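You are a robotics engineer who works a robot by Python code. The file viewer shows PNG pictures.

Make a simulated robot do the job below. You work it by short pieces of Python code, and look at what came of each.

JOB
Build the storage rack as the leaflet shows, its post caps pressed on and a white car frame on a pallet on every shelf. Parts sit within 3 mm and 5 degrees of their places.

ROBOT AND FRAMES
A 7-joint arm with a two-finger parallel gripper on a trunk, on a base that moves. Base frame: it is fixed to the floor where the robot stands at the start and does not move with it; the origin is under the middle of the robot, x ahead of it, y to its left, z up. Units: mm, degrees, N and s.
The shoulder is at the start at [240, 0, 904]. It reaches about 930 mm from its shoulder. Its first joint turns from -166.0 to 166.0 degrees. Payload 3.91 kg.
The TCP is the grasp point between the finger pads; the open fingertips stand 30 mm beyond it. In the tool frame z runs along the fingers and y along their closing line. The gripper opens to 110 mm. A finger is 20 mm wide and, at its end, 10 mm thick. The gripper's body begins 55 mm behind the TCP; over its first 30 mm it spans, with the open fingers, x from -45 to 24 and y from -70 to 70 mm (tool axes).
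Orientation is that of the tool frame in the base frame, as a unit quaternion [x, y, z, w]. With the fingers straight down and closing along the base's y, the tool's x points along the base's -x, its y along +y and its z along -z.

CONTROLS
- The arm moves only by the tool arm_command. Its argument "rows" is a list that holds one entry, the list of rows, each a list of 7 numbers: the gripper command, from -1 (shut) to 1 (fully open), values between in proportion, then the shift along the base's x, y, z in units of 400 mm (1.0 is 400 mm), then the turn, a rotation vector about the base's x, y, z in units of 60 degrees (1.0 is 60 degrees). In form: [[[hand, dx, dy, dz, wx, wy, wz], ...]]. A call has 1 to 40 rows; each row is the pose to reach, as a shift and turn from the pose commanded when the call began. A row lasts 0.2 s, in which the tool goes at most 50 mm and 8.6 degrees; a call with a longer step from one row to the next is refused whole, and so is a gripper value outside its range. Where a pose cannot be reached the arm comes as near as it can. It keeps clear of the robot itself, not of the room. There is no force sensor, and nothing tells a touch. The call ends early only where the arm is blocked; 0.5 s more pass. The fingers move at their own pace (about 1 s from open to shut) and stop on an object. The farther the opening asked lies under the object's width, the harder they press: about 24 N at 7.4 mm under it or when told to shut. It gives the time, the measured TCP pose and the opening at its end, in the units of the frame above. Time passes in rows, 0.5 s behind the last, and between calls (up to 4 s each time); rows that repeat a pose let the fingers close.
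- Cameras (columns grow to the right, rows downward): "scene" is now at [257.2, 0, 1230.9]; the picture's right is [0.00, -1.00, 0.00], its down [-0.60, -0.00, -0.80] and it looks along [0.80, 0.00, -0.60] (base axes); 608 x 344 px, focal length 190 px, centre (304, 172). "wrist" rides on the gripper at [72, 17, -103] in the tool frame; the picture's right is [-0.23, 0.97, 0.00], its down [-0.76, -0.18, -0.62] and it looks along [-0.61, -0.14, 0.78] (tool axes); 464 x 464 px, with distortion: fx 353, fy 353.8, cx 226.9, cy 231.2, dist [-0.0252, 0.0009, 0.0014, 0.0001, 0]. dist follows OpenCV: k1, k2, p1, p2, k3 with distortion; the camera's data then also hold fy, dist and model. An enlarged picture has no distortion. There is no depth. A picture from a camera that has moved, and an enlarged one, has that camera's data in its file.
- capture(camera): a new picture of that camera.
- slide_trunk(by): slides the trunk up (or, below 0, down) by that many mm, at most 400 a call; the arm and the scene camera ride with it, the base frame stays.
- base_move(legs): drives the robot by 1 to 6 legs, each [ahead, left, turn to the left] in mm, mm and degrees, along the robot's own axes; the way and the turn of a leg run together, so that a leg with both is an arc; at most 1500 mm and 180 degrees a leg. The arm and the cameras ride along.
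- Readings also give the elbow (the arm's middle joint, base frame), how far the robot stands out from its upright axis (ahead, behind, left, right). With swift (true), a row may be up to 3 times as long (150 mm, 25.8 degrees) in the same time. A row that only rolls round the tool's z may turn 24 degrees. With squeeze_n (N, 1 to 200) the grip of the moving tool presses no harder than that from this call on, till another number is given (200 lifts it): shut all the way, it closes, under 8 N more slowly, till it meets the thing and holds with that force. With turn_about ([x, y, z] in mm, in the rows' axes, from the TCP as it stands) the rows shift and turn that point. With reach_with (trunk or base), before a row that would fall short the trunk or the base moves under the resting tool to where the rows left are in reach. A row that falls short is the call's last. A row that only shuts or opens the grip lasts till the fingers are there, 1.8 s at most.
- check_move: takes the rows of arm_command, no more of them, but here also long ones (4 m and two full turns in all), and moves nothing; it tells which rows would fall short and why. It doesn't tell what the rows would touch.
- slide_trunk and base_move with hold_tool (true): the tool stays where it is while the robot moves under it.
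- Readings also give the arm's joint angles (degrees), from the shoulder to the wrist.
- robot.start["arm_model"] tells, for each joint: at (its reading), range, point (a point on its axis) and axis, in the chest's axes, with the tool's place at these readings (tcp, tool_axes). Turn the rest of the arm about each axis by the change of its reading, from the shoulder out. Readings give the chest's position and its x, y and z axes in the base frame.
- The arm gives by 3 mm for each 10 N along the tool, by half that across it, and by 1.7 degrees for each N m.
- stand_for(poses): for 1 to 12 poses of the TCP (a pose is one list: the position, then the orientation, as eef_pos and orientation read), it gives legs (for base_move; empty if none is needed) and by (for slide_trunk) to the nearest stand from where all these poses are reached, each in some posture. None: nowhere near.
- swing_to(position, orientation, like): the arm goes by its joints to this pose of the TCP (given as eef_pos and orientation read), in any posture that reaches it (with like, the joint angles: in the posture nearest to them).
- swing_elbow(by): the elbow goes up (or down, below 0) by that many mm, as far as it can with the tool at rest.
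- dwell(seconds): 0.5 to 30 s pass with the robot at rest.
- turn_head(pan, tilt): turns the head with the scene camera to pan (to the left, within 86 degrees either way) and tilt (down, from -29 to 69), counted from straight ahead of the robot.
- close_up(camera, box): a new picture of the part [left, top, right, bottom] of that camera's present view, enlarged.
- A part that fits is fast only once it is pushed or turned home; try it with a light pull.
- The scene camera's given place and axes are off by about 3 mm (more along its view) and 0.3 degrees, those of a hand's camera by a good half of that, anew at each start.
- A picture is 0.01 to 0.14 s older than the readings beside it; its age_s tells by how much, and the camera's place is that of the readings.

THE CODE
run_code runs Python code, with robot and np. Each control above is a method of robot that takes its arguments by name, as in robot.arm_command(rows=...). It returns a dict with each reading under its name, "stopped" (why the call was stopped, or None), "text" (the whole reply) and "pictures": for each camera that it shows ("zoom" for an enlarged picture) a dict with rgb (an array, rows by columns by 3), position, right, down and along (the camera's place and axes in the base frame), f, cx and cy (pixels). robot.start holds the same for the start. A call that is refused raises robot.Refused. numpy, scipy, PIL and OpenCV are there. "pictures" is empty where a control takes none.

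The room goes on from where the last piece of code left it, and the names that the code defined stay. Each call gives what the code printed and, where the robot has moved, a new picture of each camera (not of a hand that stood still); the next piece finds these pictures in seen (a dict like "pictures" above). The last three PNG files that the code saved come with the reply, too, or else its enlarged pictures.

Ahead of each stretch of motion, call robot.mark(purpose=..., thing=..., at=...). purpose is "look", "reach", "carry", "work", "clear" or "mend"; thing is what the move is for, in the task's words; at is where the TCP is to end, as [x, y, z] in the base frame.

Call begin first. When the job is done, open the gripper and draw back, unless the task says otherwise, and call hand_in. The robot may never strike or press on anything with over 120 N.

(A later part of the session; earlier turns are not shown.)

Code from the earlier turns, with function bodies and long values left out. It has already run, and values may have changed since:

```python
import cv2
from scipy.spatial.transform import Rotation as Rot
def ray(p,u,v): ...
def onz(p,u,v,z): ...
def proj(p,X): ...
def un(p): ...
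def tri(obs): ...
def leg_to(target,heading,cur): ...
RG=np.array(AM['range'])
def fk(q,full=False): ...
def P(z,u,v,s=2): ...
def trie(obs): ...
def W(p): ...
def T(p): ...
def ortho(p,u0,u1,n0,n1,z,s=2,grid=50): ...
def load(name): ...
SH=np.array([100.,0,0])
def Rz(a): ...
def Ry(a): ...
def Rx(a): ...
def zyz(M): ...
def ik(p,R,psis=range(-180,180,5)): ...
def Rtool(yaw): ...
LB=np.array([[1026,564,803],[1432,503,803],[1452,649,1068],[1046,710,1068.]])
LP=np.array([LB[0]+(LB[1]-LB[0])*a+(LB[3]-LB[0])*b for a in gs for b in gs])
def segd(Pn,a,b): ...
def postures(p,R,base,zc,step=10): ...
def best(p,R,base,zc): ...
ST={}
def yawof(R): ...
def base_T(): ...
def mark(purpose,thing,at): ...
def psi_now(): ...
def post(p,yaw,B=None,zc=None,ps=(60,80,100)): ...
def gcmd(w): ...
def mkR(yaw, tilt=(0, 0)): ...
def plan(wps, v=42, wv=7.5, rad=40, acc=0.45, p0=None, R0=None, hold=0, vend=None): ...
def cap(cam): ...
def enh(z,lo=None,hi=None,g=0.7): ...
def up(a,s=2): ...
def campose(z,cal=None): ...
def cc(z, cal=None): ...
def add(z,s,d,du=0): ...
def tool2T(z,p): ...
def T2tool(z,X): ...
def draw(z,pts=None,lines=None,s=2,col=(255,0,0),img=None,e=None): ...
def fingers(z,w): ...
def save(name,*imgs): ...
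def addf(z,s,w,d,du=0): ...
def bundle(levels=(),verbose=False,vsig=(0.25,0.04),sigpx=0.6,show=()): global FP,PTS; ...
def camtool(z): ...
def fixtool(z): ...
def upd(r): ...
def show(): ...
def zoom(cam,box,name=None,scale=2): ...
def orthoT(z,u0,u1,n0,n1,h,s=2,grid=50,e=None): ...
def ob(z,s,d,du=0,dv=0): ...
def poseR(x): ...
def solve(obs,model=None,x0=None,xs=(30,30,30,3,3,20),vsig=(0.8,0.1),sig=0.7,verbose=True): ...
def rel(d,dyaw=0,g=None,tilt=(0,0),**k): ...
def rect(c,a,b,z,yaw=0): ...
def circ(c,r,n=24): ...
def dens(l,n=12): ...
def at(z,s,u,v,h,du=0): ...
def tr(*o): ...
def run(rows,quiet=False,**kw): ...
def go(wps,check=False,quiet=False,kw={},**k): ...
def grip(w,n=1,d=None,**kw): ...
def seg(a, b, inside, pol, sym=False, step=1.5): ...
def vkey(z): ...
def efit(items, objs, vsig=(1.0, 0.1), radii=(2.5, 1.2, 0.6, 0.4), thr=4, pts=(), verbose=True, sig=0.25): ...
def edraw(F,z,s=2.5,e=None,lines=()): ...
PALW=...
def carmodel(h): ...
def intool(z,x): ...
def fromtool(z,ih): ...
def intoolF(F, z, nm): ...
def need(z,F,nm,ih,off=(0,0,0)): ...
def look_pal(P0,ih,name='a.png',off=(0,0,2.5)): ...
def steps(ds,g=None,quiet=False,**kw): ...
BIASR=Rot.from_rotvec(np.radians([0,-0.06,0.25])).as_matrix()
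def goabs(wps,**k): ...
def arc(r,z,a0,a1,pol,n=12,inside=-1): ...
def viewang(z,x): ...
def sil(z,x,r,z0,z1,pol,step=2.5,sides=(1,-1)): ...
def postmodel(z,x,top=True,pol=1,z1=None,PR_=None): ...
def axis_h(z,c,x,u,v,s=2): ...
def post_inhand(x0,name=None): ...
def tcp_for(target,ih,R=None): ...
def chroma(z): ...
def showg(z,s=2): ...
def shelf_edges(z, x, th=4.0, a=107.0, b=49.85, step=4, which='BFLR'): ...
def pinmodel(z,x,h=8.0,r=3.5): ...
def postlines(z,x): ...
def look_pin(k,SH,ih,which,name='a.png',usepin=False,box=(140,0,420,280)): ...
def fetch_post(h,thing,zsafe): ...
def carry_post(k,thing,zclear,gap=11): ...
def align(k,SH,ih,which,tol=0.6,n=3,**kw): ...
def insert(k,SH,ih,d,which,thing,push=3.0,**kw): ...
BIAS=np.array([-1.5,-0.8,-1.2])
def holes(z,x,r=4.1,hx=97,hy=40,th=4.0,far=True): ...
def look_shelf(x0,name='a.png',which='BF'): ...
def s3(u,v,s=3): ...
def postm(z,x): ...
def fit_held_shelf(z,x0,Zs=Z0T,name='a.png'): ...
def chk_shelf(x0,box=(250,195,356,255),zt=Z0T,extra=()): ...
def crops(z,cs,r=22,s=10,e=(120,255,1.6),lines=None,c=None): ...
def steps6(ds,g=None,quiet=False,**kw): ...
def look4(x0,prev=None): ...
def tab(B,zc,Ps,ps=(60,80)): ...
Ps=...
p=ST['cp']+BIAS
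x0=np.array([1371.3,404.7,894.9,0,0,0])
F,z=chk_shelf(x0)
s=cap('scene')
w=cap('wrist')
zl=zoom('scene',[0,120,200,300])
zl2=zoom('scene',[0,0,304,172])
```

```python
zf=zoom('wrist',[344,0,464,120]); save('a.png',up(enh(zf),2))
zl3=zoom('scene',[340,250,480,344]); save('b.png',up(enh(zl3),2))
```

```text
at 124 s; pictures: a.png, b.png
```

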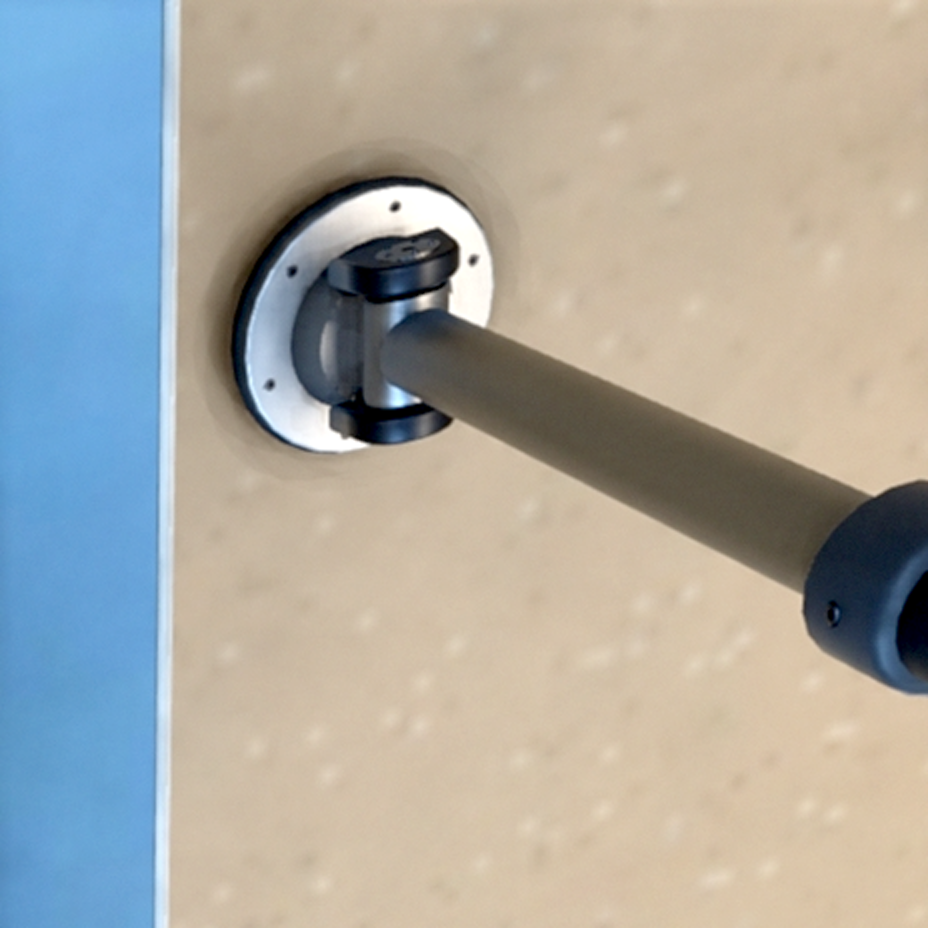

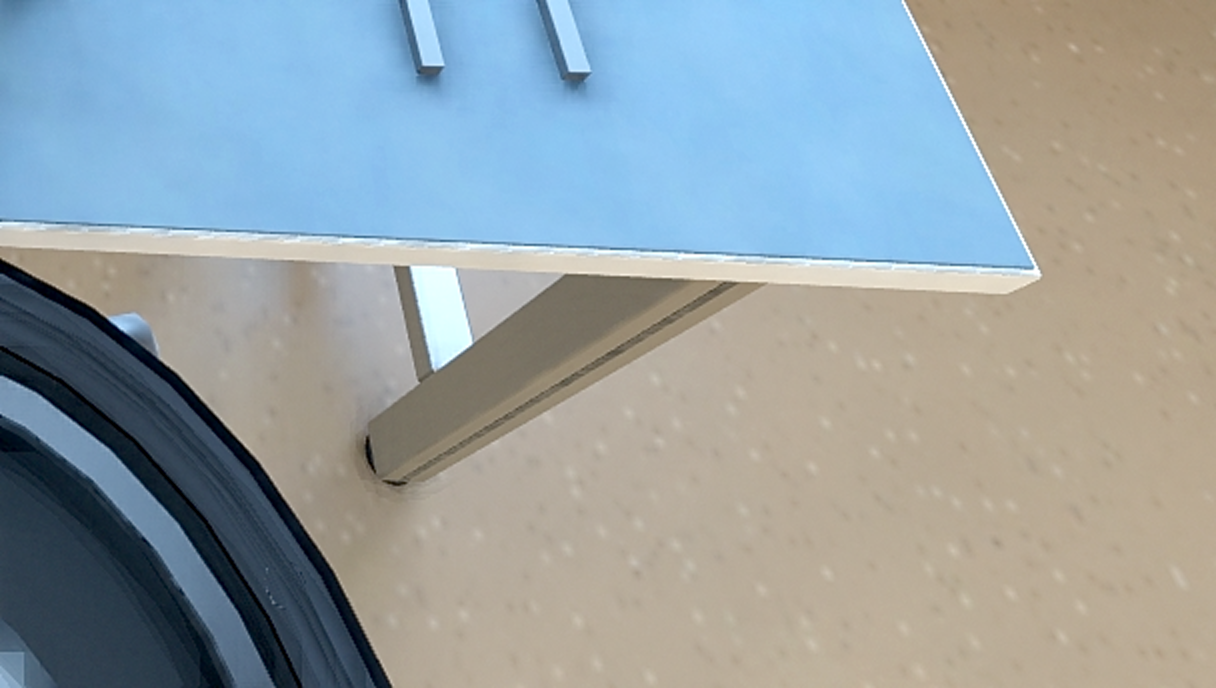

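```python
def rebase(r):
    upd(r); ST['cp']=(ST['p']+ST['pe'])/2-BIAS; ST['cR']=BIASR.T@ST['R']; show(); print('base',np.round(base_T(),1))
B0=base_T()
l1=leg_to((775,-165),B0[2],B0); l2=leg_to((485,435),22,(775,-165,B0[2])); print(l1,l2)
mark('reach','second pallet',[1275,805,831])
rebase(robot.base_move(legs=[l1,l2]))
```

```text
[39.42442660675303, 629.0060044184954, 0.0] [373.7426602041489, 604.9066021036268, -71.01189736768002]
t 134.2 p [1050.18  547.89 1086.2 ] eef [1050.33  546.73 1087.1 ] yaw 107.20 zaxis deg [0.22 0.28] w 85.2 | q [-55. 110.  71. 130.  62.  91.  14.] elb [ 834.  838. 1271.] chest z 1134.1 stopped None
  !! cut short: leg 2
base [492.9 439.   20.2]
at 134 s; pictures: scene, wrist
```

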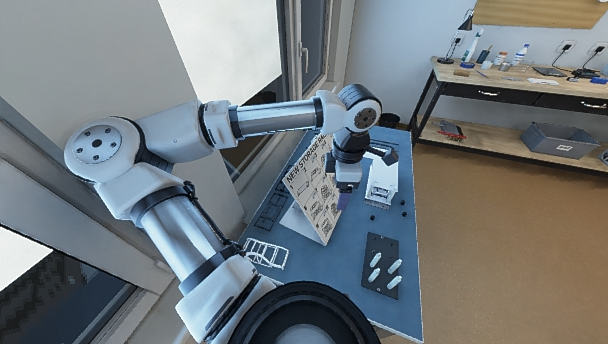

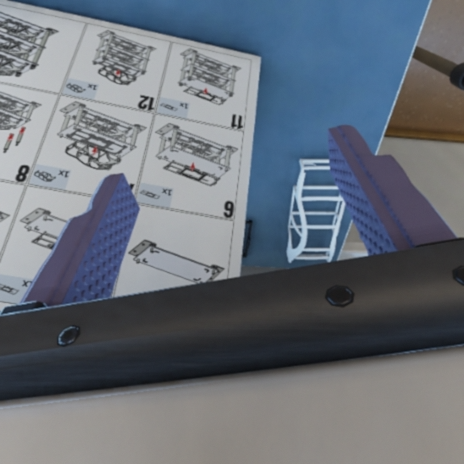

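```python
print(ST['r']['text'])
sL=cap('scene')
zL=zoom('scene',[225,140,345,275]); save('a.png',up(enh(zL,0,230,0.7),3))
zL2=zoom('scene',[100,0,400,344]); save('b.png',up(enh(zL2),3))
```

```text
time_s: 134.2
eef_pos: [1180.1, -97.3, 1087.1]
orientation: [-0.609, 0.793, -0.002, 0.002]
gripper_width: 85.2
joint angles: [-54.9, 110.5, 70.6, 130.0, 62.4, 90.8, 14.2]
elbow: [1152.3, 264.1, 1271.2]
trunk travel left (down, up): [-648.0, 34.0]
robot x, y, heading: [651.0, 108.7, -12.0]
stands out: [618.0, 340.0, 340.0, 340.0]
chest position: [789.2, 81.6, 1134.1]
chest axes: [[0.9782, -0.2076, -0.0003], [0.2076, 0.9782, -0.0003], [0.0003, 0.0003, 1.0]]
head pan, tilt: [-0.1, 44.9]
cut short: leg 2
at 134 s; pictures: a.png, b.png
```

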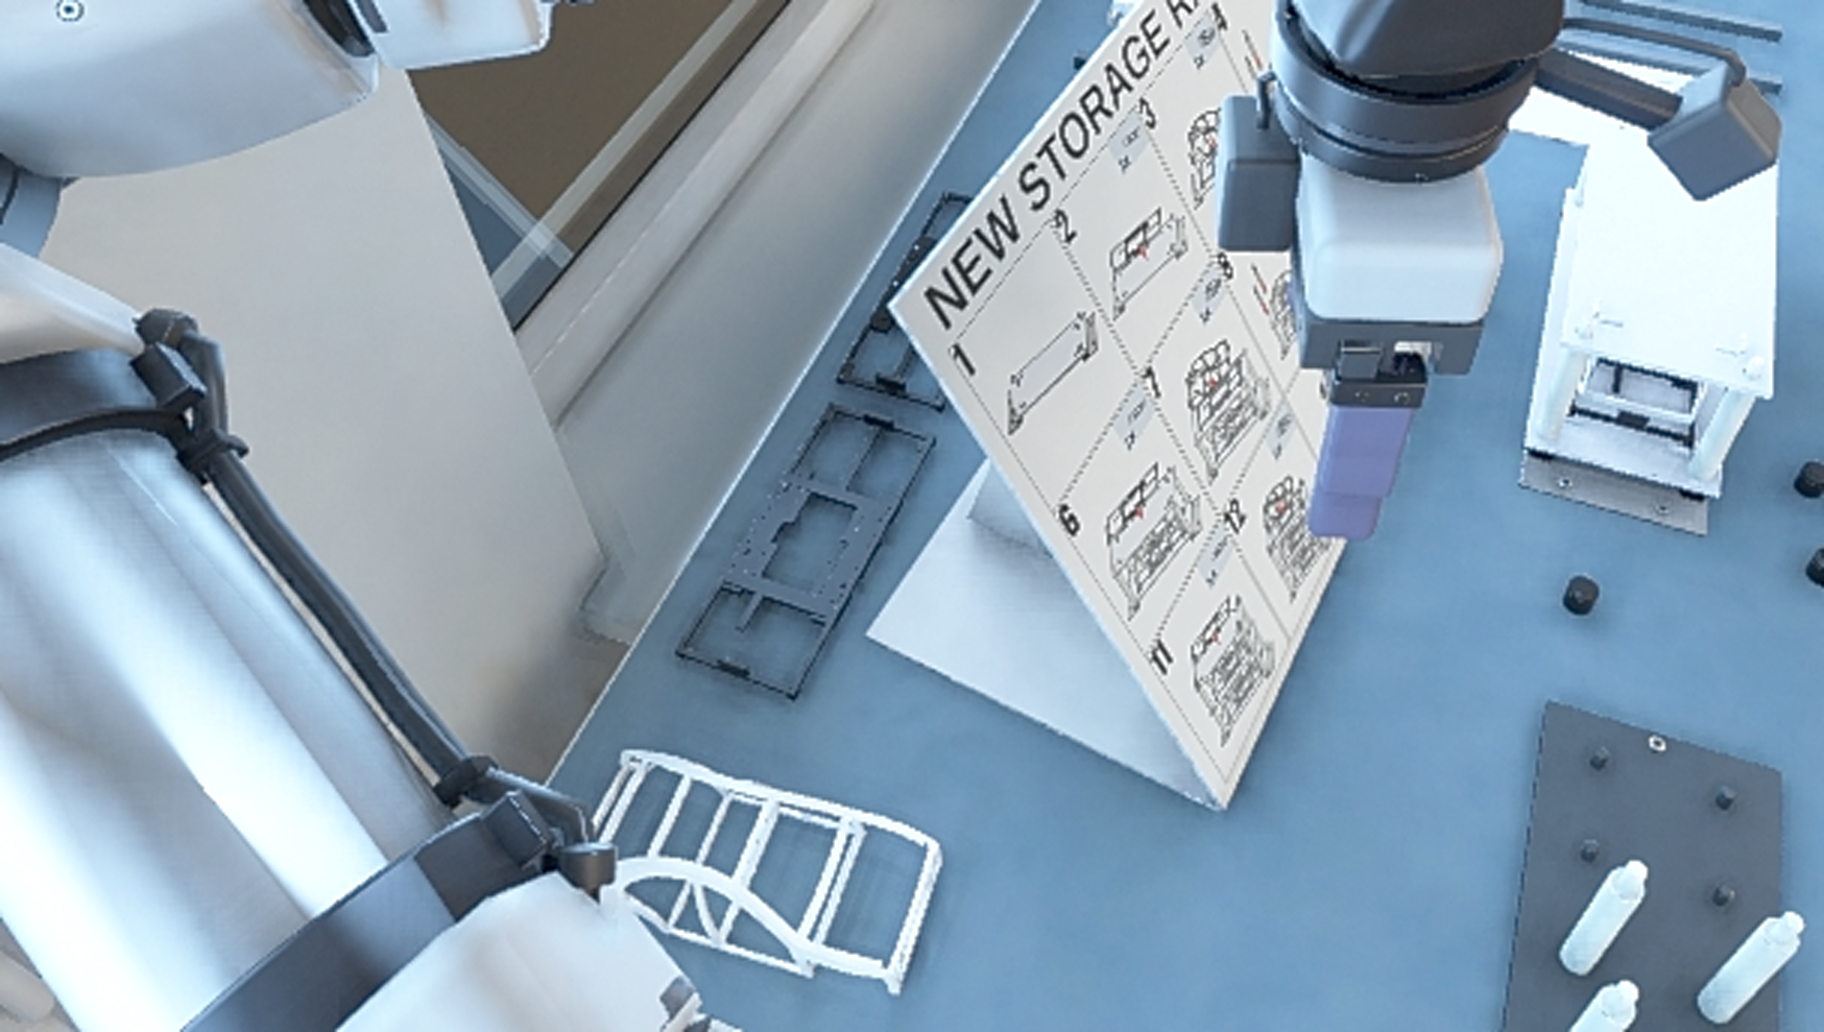

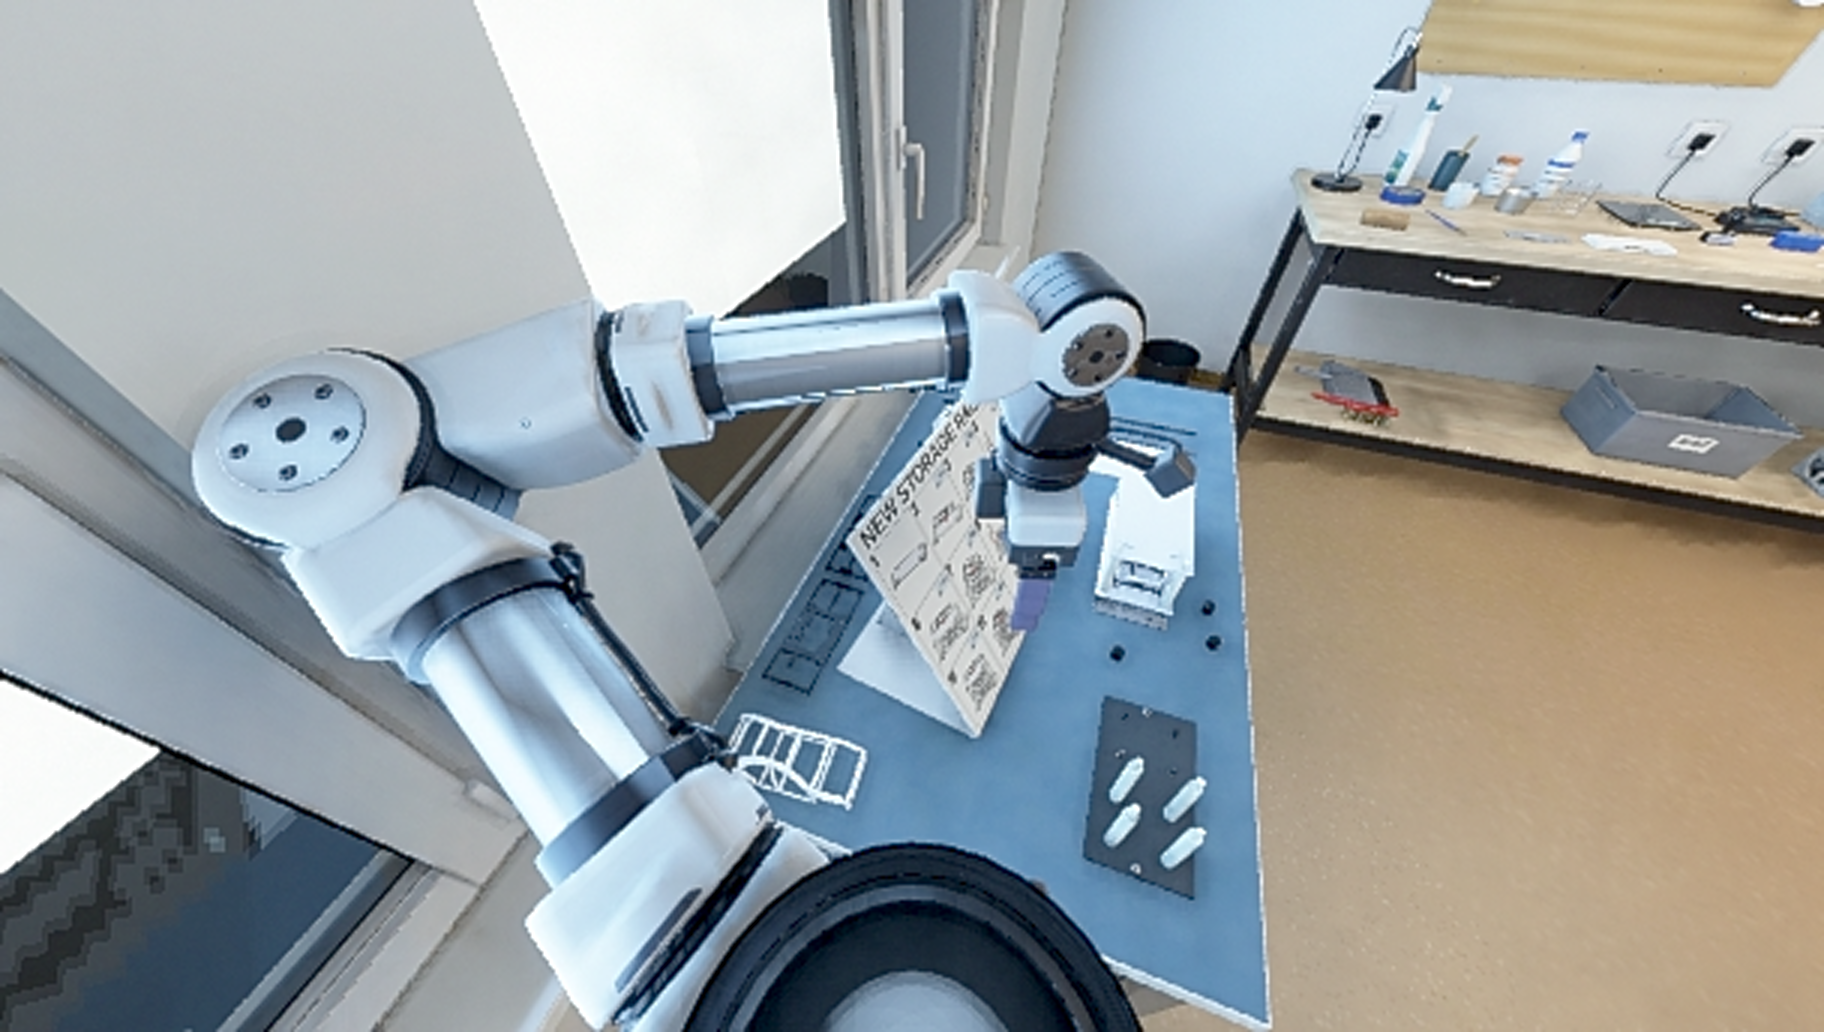

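```python
def plane(z,s,a,b):
    c=cc(z); d=[at(z,s,*q,0)-c['position'] if False else None for q in (a,b)]
    r=[]
    for u,v in (a,b):
        u,v=(u+0.5)/s-0.5,(v+0.5)/s-0.5; r.append(c['along']+c['right']*(u-c['cx'])/c['f']+c['down']*(v-c['cy'])/c['f'])
    n=np.cross(*r); n/=np.linalg.norm(n); return n,n@c['position']
n1,d1=plane(zl2,2,(878,0),(975,420)); n2,d2=plane(zL2,3,(475,0),(735,640))
for h in (900,1300): print('pillar edge',np.linalg.solve(np.array([n1,n2,[0,0,1]]),[d1,d2,h]))
zC=zoom('scene',[245,145,305,240]); print(zC['rgb'].shape)
save('a.png',up(enh(zC,20,200,0.8),3))
save('b.png',orthoT(zC,980,1400,700,900,805,4,e=(20,200,0.8)))
```

```text
pillar edge [1067.63  925.85  900.  ]
pillar edge [1069.68  928.61 1300.  ]
(344, 608, 3)
at 134 s; pictures: a.png, b.png
```

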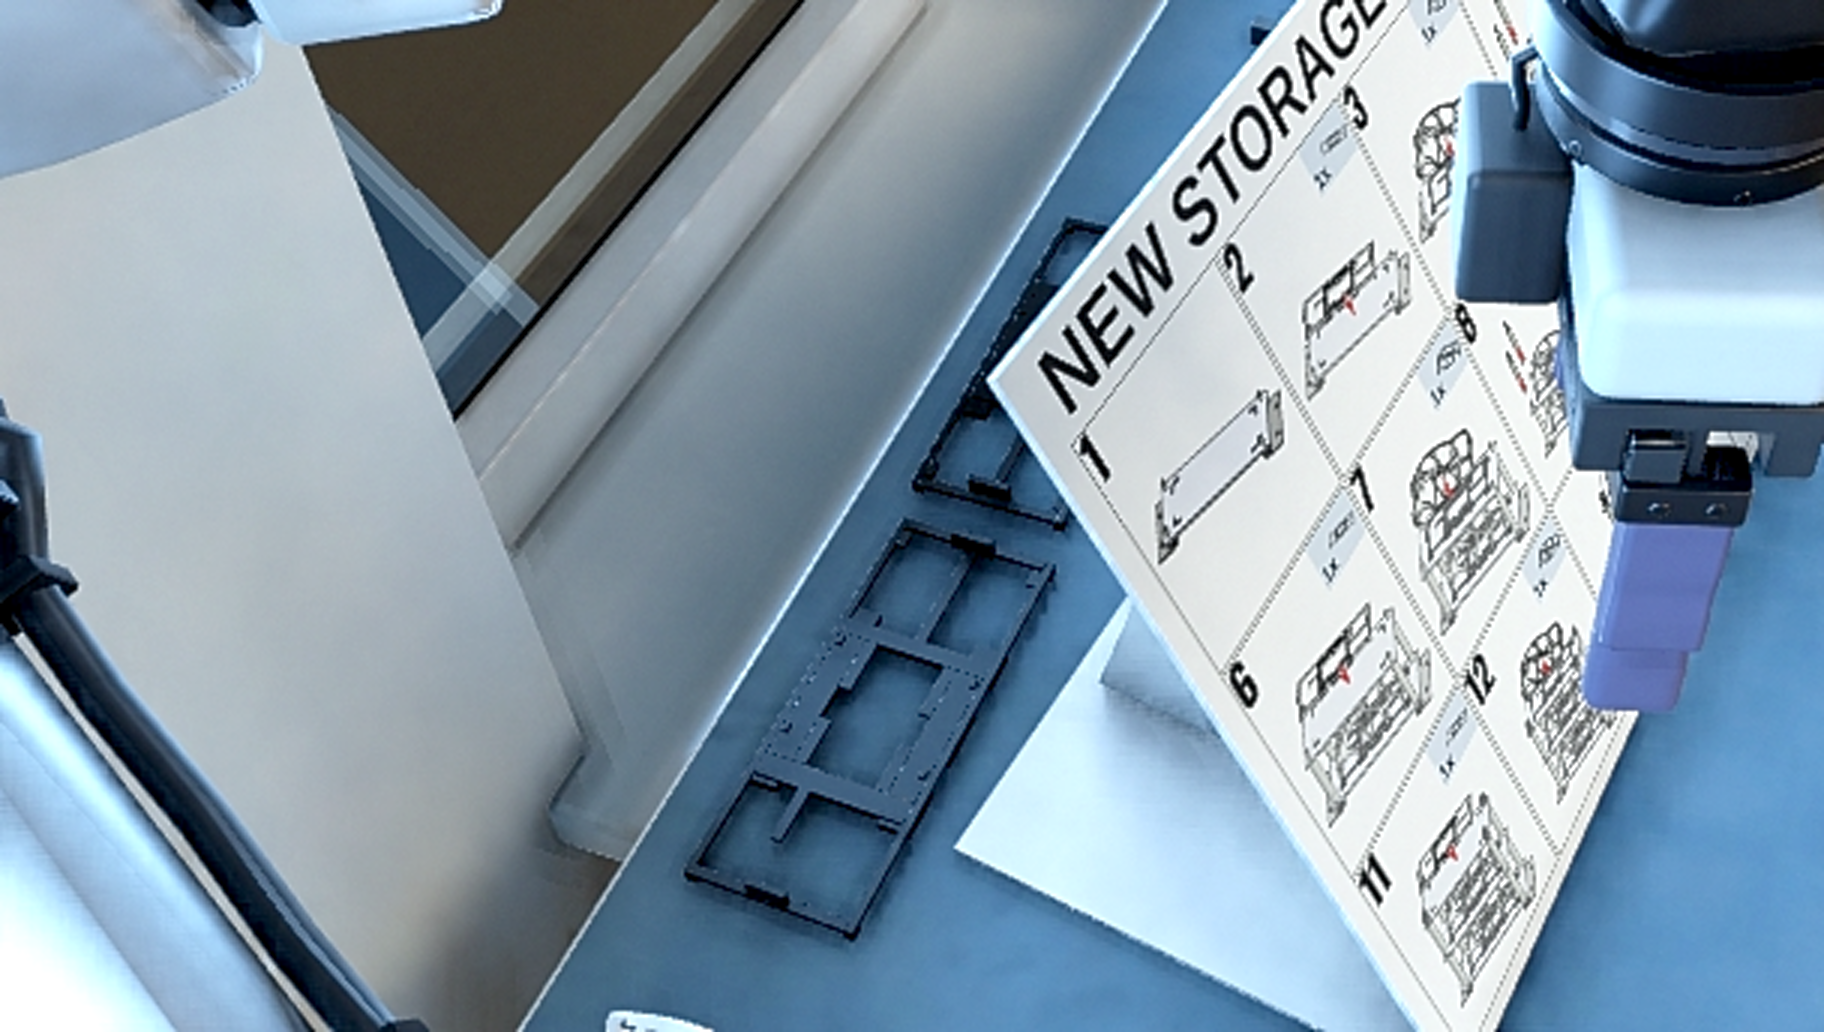

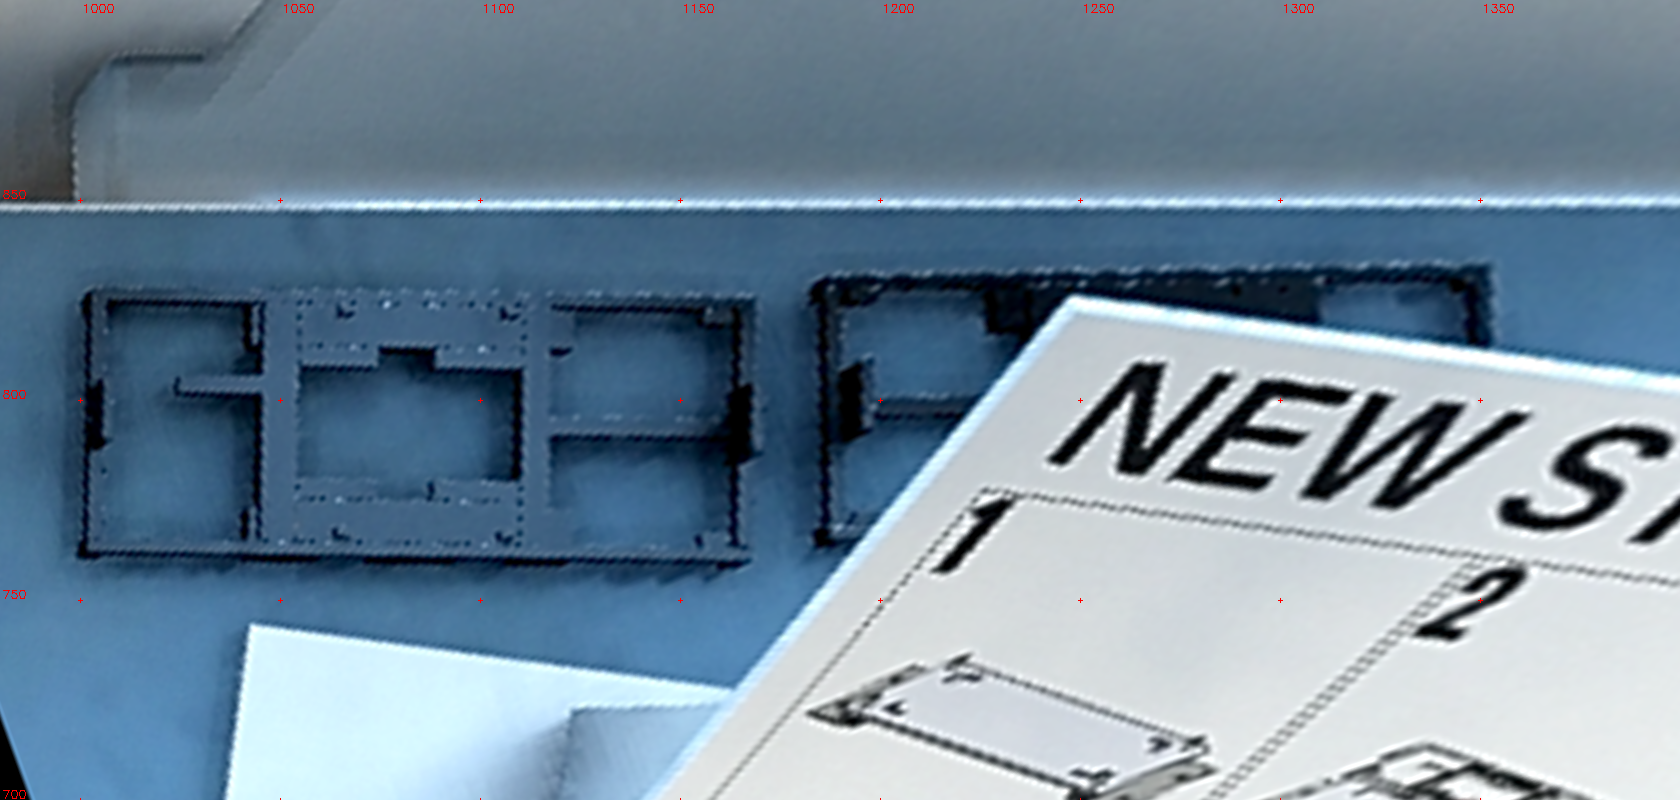

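```python
def simrows(rows,p0=None,R0=None,psi=None,zc=None,B=None,every=1):
    p0=ST['p'] if p0 is None else p0; R0=ST['R'] if R0 is None else R0; psi=psi_now() if psi is None else psi
    B=B or base_T(); zc=zc or ST['r']['chest position'][2]; Rb=Rz(B[2]); c=np.array([B[0],B[1],zc])+Rb@[140,0,0]
    qp=np.array(ST['r']['joint angles'])
    for i,r in enumerate(rows):
        r=np.array(r); p=p0+T(r[1:4]*400); R=Rot.from_rotvec(T(np.radians(r[4:7]*60))).as_matrix()@R0
        o=ik(Rb.T@(p-c),Rb.T@R,[psi])
        if not o: print(i,p.round(),'none'); continue
        o=min(o,key=lambda x:np.abs(x[1]-qp).sum()); qp=o[1]; e=c+Rb@o[3]; w=c+Rb@o[4]; s=c+Rb@SH
        cl=min(segd(LP,s,e)-60,segd(LP,e,w)-50,segd(LP,e,e+1e-3)-75)
        tp=np.array([p+R@[x,y,z_] for x,y,z_ in [(10,55,30),(-10,55,30),(10,-55,30),(-10,-55,30),(-45,70,-55),(-45,-70,-55),(24,70,-55),(24,-70,-55),(100,40,-85),(100,-10,-85)]])
        ct=np.min(np.linalg.norm(LP[:,None]-tp[None],axis=2))
        if i%every==0 or i==len(rows)-1: print(i,p.round(),'yaw',round(yawof(R)),'q',o[1].round().astype(int).tolist(),'elb',e.round(),'arm clr',round(cl),'hand clr',round(ct))
print(psi_now())
wps=[((1290,590,1138),165,85),((1309,800,1138),181,85),((1309,800,972),181,85)]
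rows=plan(wps,rad=[70,55],p0=ST['cp']+BIAS,R0=BIASR@ST['cR']); simrows(rows)
print(robot.check_move(rows=[rows])['text'])
print(np.array(PALW).shape)
```

```text
78.12979957686898
0 [1057.  549. 1088.] yaw 109 q [-55, 111, 71, 129, 63, 91, 14] elb [ 837.  835. 1271.] arm clr 184 hand clr 103
1 [1078.  553. 1092.] yaw 114 q [-53, 111, 73, 125, 63, 92, 11] elb [ 847.  830. 1272.] arm clr 182 hand clr 96
2 [1108.  558. 1099.] yaw 121 q [-50, 111, 75, 119, 64, 92, 6] elb [ 863.  822. 1274.] arm clr 180 hand clr 86
3 [1139.  564. 1105.] yaw 129 q [-47, 112, 77, 113, 65, 93, 2] elb [ 880.  813. 1275.] arm clr 179 hand clr 77
4 [1170.  569. 1112.] yaw 136 q [-43, 112, 79, 106, 66, 94, -2] elb [ 897.  802. 1276.] arm clr 178 hand clr 68
5 [1201.  575. 1119.] yaw 144 q [-40, 112, 81, 99, 66, 95, -6] elb [ 914.  790. 1277.] arm clr 177 hand clr 61
6 [1232.  580. 1125.] yaw 151 q [-36, 113, 83, 92, 67, 96, -9] elb [ 932.  776. 1277.] arm clr 172 hand clr 53
7 [1262.  590. 1131.] yaw 158 q [-32, 113, 85, 84, 68, 97, -12] elb [ 949.  761. 1276.] arm clr 161 hand clr 46
8 [1286.  619. 1136.] yaw 166 q [-30, 113, 87, 76, 69, 99, -13] elb [ 957.  754. 1275.] arm clr 154 hand clr 38
9 [1296.  659. 1138.] yaw 170 q [-31, 112, 88, 70, 69, 99, -12] elb [ 955.  757. 1273.] arm clr 154 hand clr 58
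10 [1300.  701. 1138.] yaw 173 q [-32, 112, 89, 66, 70, 100, -9] elb [ 951.  763. 1271.] arm clr 155 hand clr 48
11 [1304.  742. 1138.] yaw 177 q [-32, 112, 91, 60, 71, 100, -6] elb [ 951.  765. 1267.] arm clr 153 hand clr 42
12 [1307.  782. 1128.] yaw 180 q [-32, 111, 93, 54, 72, 100, -3] elb [ 953.  766. 1259.] arm clr 145 hand clr 62
13 [1309.  800. 1092.] yaw -179 q [-33, 108, 94, 54, 73, 97, -2] elb [ 952.  776. 1242.] arm clr 133 hand clr 73
14 [1309.  801. 1050.] yaw -179 q [-34, 105, 95, 58, 75, 94, -4] elb [ 949.  786. 1224.] arm clr 123 hand clr 64
15 [1309.  801. 1009.] yaw -179 q [-35, 102, 97, 60, 76, 90, -5] elb [ 947.  793. 1205.] arm clr 113 hand clr 52
16 [1309.  801.  981.] yaw -179 q [-35, 100, 98, 61, 77, 88, -6] elb [ 947.  796. 1191.] arm clr 100 hand clr 61
17 [1309.  801.  972.] yaw -179 q [-36, 99, 98, 62, 78, 87, -6] elb [ 947.  797. 1187.] arm clr 95 hand clr 66
every row is in reach
(262, 10)
at 134 s; pictures: scene, wrist
```

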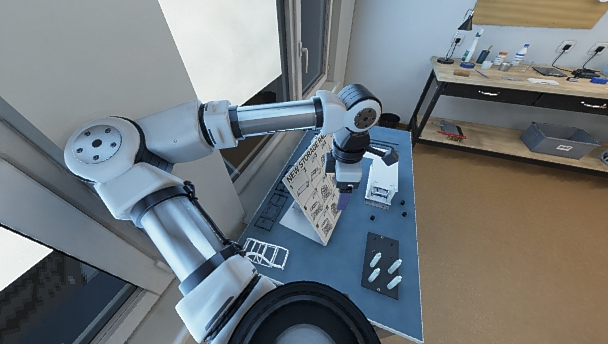

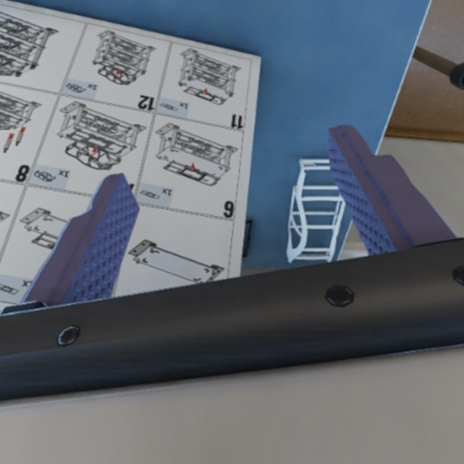

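```python
pp=proj(cc(zC),np.array(LB,float))*3; print(pp.round())
e=np.linalg.norm(pp[3]-[990,378]); print('corner px err',e)
assert e<40
mark('reach','second pallet',[1269,800,831])
goabs(wps,rad=[70,55])
print('psi',psi_now())
zv=zoom('wrist',[90,20,400,330]); save('a.png',up(enh(zv),2))
save('b.png',orthoT(zv,1160,1380,720,870,805.4,6,grid=20,e=(0,200,0.7)))
```

```text
[[1439. 1063.]
 [1821.  275.]
 [1579. -352.]
 [ 979.  340.]]
corner px err 39.64758899095635
t 138.2 p [1309.23  800.04  969.95] eef [1310.18  800.63  968.  ] yaw -178.95 zaxis deg [ 0.13 -0.14] w 85.2 | q [-35. 100. 100.  62.  77.  86.  -6.] elb [ 947.  797. 1187.] chest z 1133.2 stopped None
   meas-cmd [-1.27 -0.76 -3.25] eef-cmd [-0.32 -0.17 -5.2 ] rot [-0.08 -0.15  0.3 ]
psi 76.77560051797266
at 138 s; pictures: scene, wrist, a.png, b.png
```

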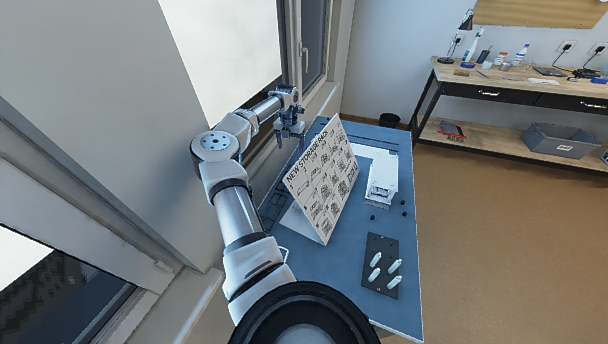

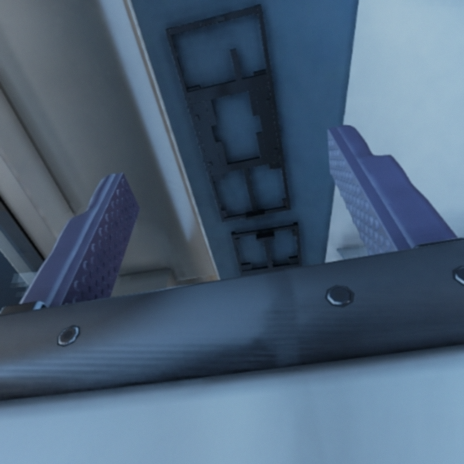

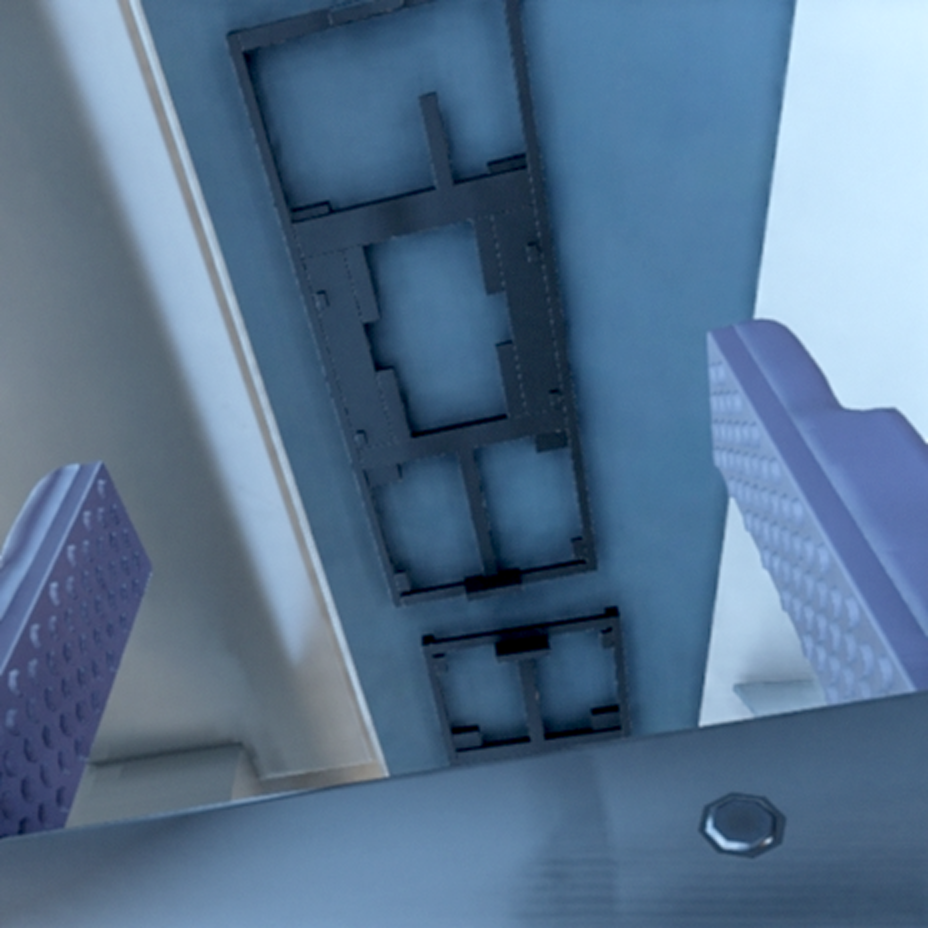

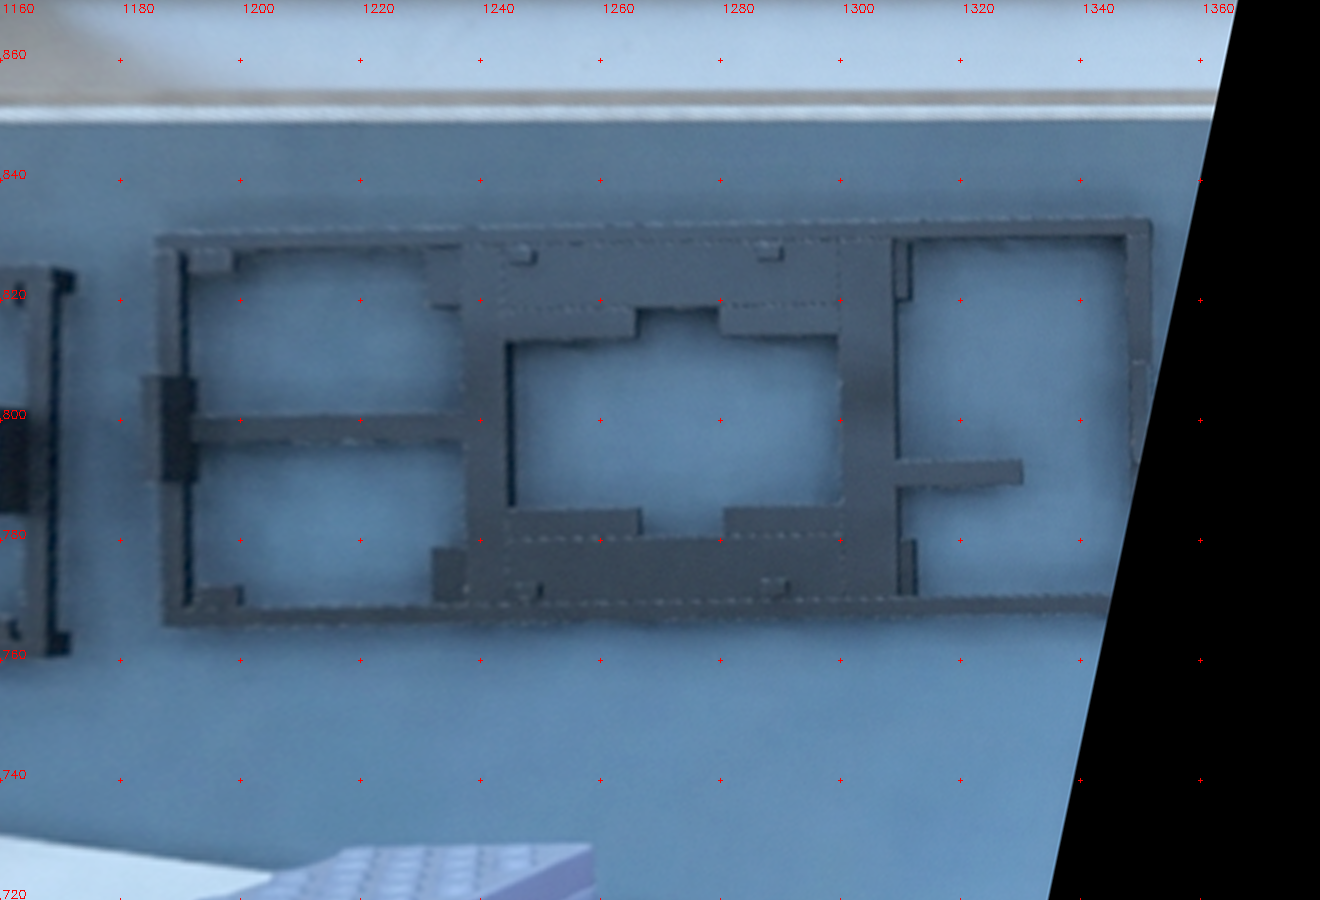

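```python
def segs_of(M):
    M=np.array(M); out=[]; s=0
    for i in range(1,len(M)+1):
        if i==len(M) or np.abs(M[i,3:]-M[i-1,3:]).max()>1e-6 or np.linalg.norm(M[i,:3]-M[i-1,:3])>3.2:
            out.append((M[s,:3].round(1).tolist(),M[i-1,:3].round(1).tolist(),M[s,6:9].tolist(),M[s,9])); s=i
    return out
for s_ in segs_of(PALW): print(s_)
zv=zoom('wrist',[100,0,390,290])
def orthoObj(z,x,a=95,b=45,s=9,h=0,e=(0,200,0.7),c=None):
    c=c or cc(z); xx,yy=np.meshgrid(-a+np.arange(int(2*a*s))/s,b-np.arange(int(2*b*s))/s)
    X=np.c_[xx.ravel(),yy.ravel(),np.full(xx.size,h)]@poseR(x).T+x[:3]; uv=proj(c,X).astype(np.float32)
    img=cv2.remap(enh(z,*e),uv[:,0].reshape(xx.shape),uv[:,1].reshape(xx.shape),cv2.INTER_CUBIC).copy()
    for u in range(-a//10*10,a,10):
        cv2.putText(img,str(u),(int((u+a)*s)+2,12),0,0.4,(255,0,0),1)
        for n in range(-b//10*10,b,10): cv2.drawMarker(img,(int((u+a)*s),int((b-n)*s)),(255,0,0),0,5,1)
    for n in range(-b//10*10,b,10): cv2.putText(img,str(n),(2,int((b-n)*s)-2),0,0.4,(255,0,0),1)
    return img
xC=np.array([1269.6,799.7,805.4,0,0,181.05])
save('a.png',orthoObj(zv,xC))
```

```text
([24.9, -12.8, 0.0], [24.9, 12.8, 0.0], [1.0, 0.0, 0.0], np.float64(-1.0))
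([2.8, 15.0, 0.0], [2.8, 18.0, 0.0], [1.0, 0.0, 0.0], np.float64(-1.0))
([2.8, -15.0, 0.0], [2.8, -18.0, 0.0], [1.0, -0.0, 0.0], np.float64(-1.0))
([-40.0, -18.2, 0.0], [-40.0, 4.7, 0.0], [1.0, 0.0, 0.0], np.float64(-1.0))
([-40.0, 12.9, 0.0], [-40.0, 18.1, 0.0], [1.0, 0.0, 0.0], np.float64(-1.0))
([-82.6, 10.8, 0.0], [-82.6, 30.2, 0.0], [1.0, 0.0, 0.0], np.float64(-1.0))
([-82.6, -10.8, 0.0], [-82.6, -30.2, 0.0], [1.0, -0.0, 0.0], np.float64(-1.0))
([-78.5, 32.7, 0.0], [78.5, 32.7, 0.0], [0.0, -1.0, 0.0], np.float64(-1.0))
([-78.5, -32.7, 0.0], [78.5, -32.7, 0.0], [0.0, 1.0, 0.0], np.float64(-1.0))
([4.8, -14.1, 0.0], [23.2, -14.1, 0.0], [0.0, -1.0, 0.0], np.float64(-1.0))
([-27.2, -14.1, 0.0], [-12.8, -14.1, 0.0], [0.0, -1.0, 0.0], np.float64(-1.0))
([4.8, 14.0, 0.0], [23.2, 14.0, 0.0], [0.0, 1.0, 0.0], np.float64(-1.0))
([-27.2, 14.0, 0.0], [-12.8, 14.0, 0.0], [0.0, 1.0, 0.0], np.float64(-1.0))
([35.8, 2.3, 0.0], [71.2, 2.3, 0.0], [0.0, -1.0, 0.0], np.float64(-1.0))
([-59.2, 11.0, 0.0], [-41.8, 11.0, 0.0], [0.0, -1.0, 0.0], np.float64(-1.0))
at 138 s; pictures: a.png
```

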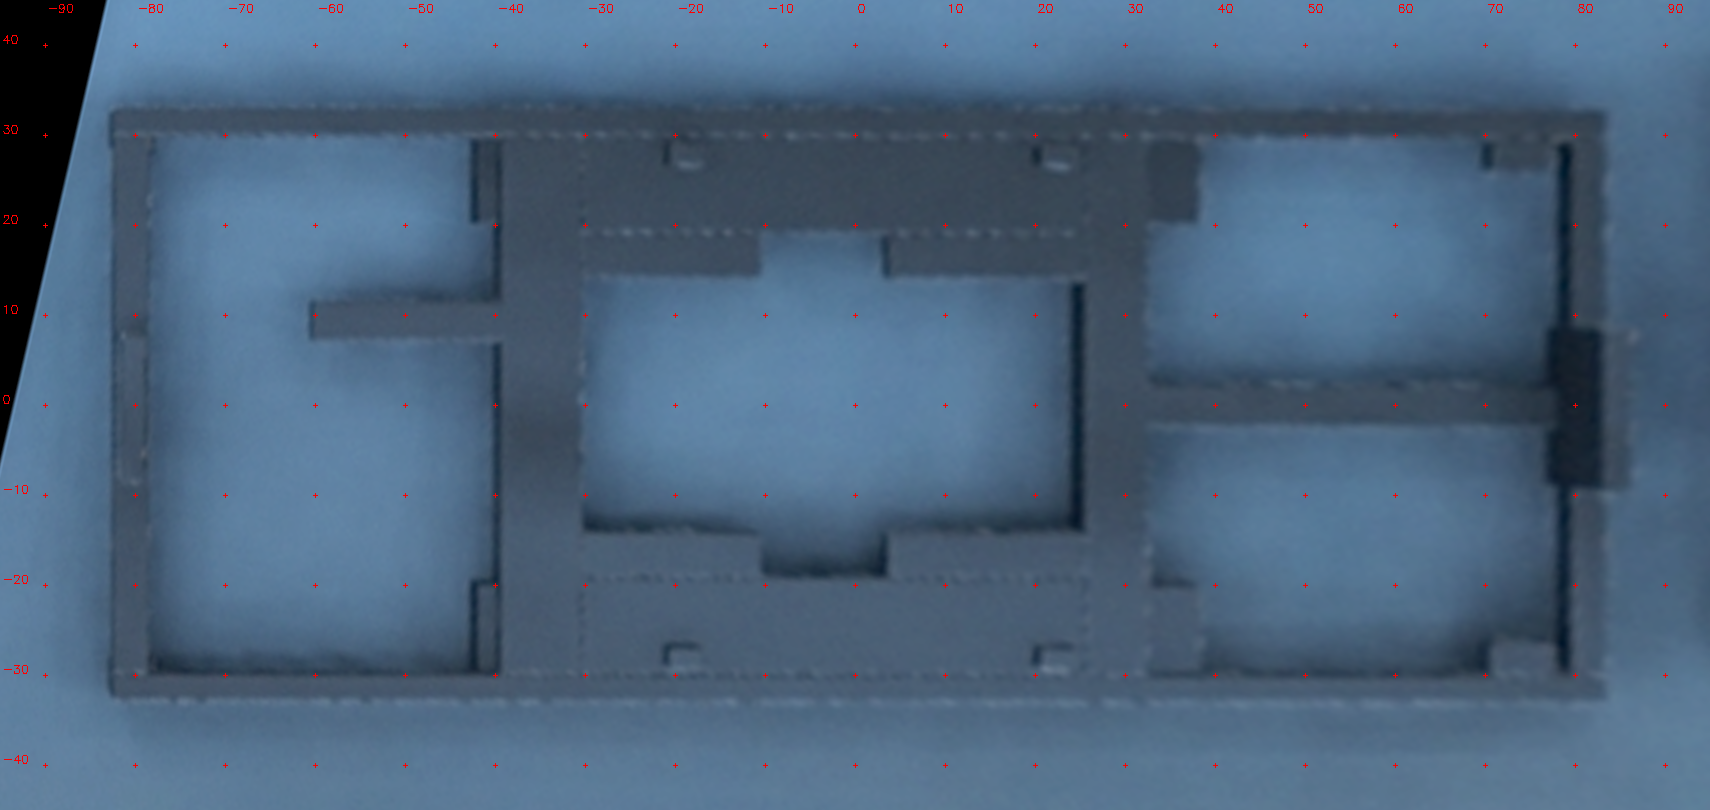

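```python
PALM=(seg((-30.7,-13,0),(-30.7,13,0),(-1,0,0),-1)+seg((-11.0,14.7,0),(-11.0,18.3,0),(-1,0,0),-1,True,1.2)+seg((31.9,4,0),(31.9,18,0),(-1,0,0),-1,True)
 +seg((82.7,11,0),(82.7,31,0),(-1,0,0),-1,True)+seg((-78.7,10,0),(-78.7,28,0),(-1,0,0),-1,True)
 +seg((-80,32.7,0),(80,32.7,0),(0,-1,0),-1,True,3)+seg((4,-14.1,0),(22,-14.1,0),(0,-1,0),-1)+seg((-29,-14.1,0),(-12,-14.1,0),(0,-1,0),-1)
 +seg((4,14.1,0),(22,14.1,0),(0,1,0),-1)+seg((-29,14.1,0),(-12,14.1,0),(0,1,0),-1)+seg((35,2.3,0),(72,2.3,0),(0,-1,0),-1))
F=efit([(zv,'pal',PALM)],{'pal':(xC,[3,3,2,0.3,0.3,2])},vsig=(0.01,0.1),radii=(2,1.2,0.6,0.4),thr=2)
t=intoolF(F,zv,'pal'); xC=fromtool(zv,t); print(xC)
save('a.png',edraw(F,zv,2.2,e=(0,200,0.7)))
yawC=xC[5]%360
tg=np.r_[xC[:2],xC[2]+26.2]
wps=[((tg[0],tg[1],880),yawC,82),(tg+[0,0,12],yawC,82)]
rows=plan(wps,rad=30,vend=10); simrows(rows,every=2); print(tg)
```

```text
pal [1269.37  799.51  805.7    -0.04    0.05  181.01] sd [0.45 0.49 0.29 0.21 0.14 0.11]
 views [('wrist', [-0.0, -0.0, 0.0, 0.01, -0.01, -0.0])]
 edges [('wrist', 'pal', '150/176/267', 0.07)] pts []
[1269.33  799.48  805.71   -0.04    0.06 -178.99]
0 [1306.  800.  963.] yaw -179 q [-36, 99, 100, 63, 77, 86, -6] elb [ 944.  799. 1186.] arm clr 94 hand clr 69
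2 [1282.  800.  909.] yaw -179 q [-40, 96, 102, 70, 80, 81, -9] elb [ 924.  817. 1164.] arm clr 77 hand clr 92
4 [1270.  799.  861.] yaw -179 q [-42, 93, 104, 73, 83, 77, -11] elb [ 917.  824. 1142.] arm clr 63 hand clr 114
6 [1269.  799.  844.] yaw -179 q [-42, 91, 105, 72, 84, 76, -11] elb [ 918.  823. 1133.] arm clr 59 hand clr 122
[1269.33  799.48  831.91]
at 138 s; pictures: a.png
```

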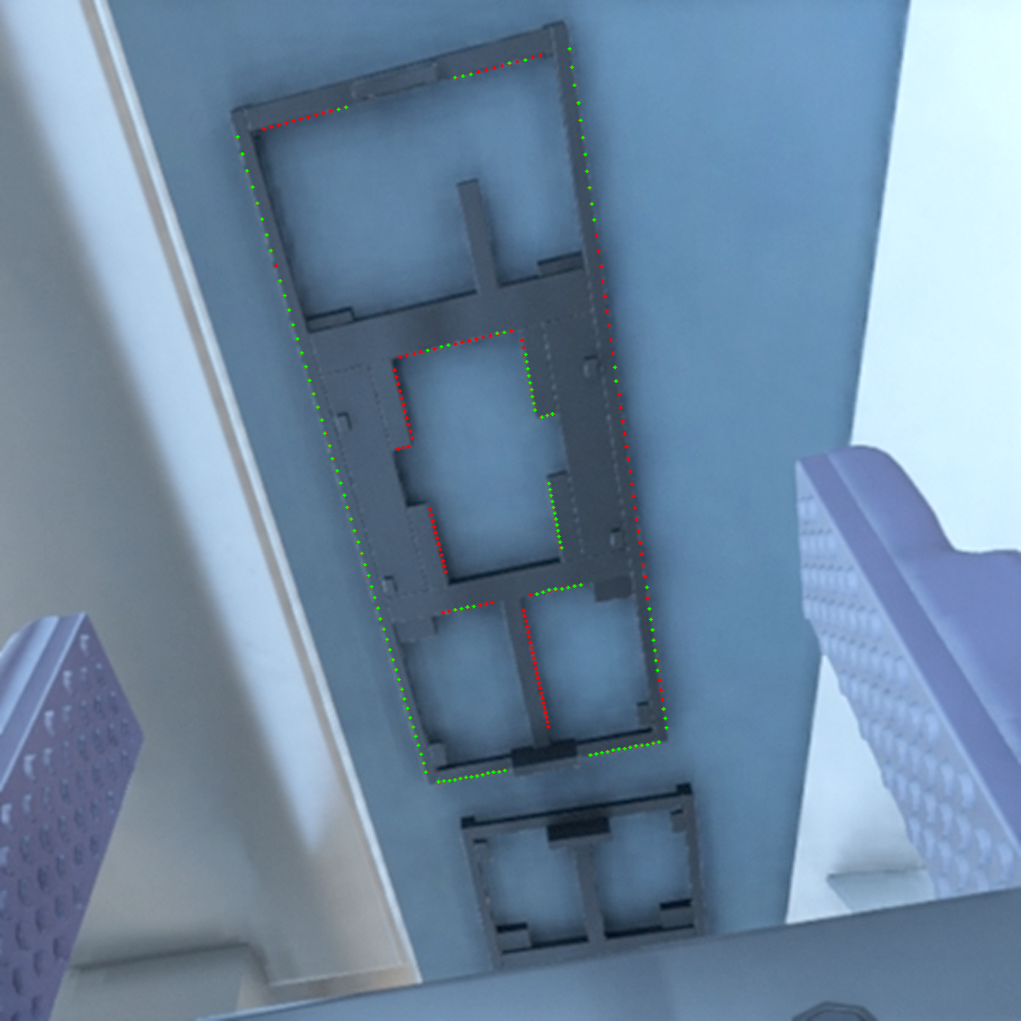

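```python
go(wps,rad=30,vend=10)
def look_obj(x0,model,box=(60,0,400,300),name='a.png',sig=(2,2,2,0.3,0.3,1),e=(0,200,0.7),thr=2,radii=(2,1.2,0.6,0.4)):
    z=zoom('wrist',box)
    F=efit([(z,'o',model)],{'o':(np.array(x0,float),list(sig))},vsig=(0.01,0.1),radii=radii,thr=thr,verbose=False)
    t=intoolF(F,z,'o'); x=fromtool(z,t); print('obj',x,'in tool',t[0],f"{(abs(F['_er'][0])<0.25).sum()}/{len(F['_er'][0])}")
    if name: save(name,edraw(F,z,2,e=e))
    return x,t
xC[5]%=360
x,t=look_obj(xC,PALM)
```

```text
t 140.1 p [1269.69  801.28  844.41] eef [1268.46  801.76  845.7 ] yaw -179.03 zaxis deg [0.04 0.03] w 81.8 | q [-42.  92. 106.  72.  83.  76. -11.] elb [ 919.  826. 1137.] chest z 1133.1 stopped None
   meas-cmd [-0.9   1.03 -2.75] eef-cmd [-2.14  1.52 -1.46] rot [-0.05 -0.19  0.27]
obj [1269.05  799.59  804.8    -0.04   -0.2  -179.2 ] in tool [-0.7   1.69 39.61] 130/149
at 140 s; pictures: scene, wrist, a.png
```

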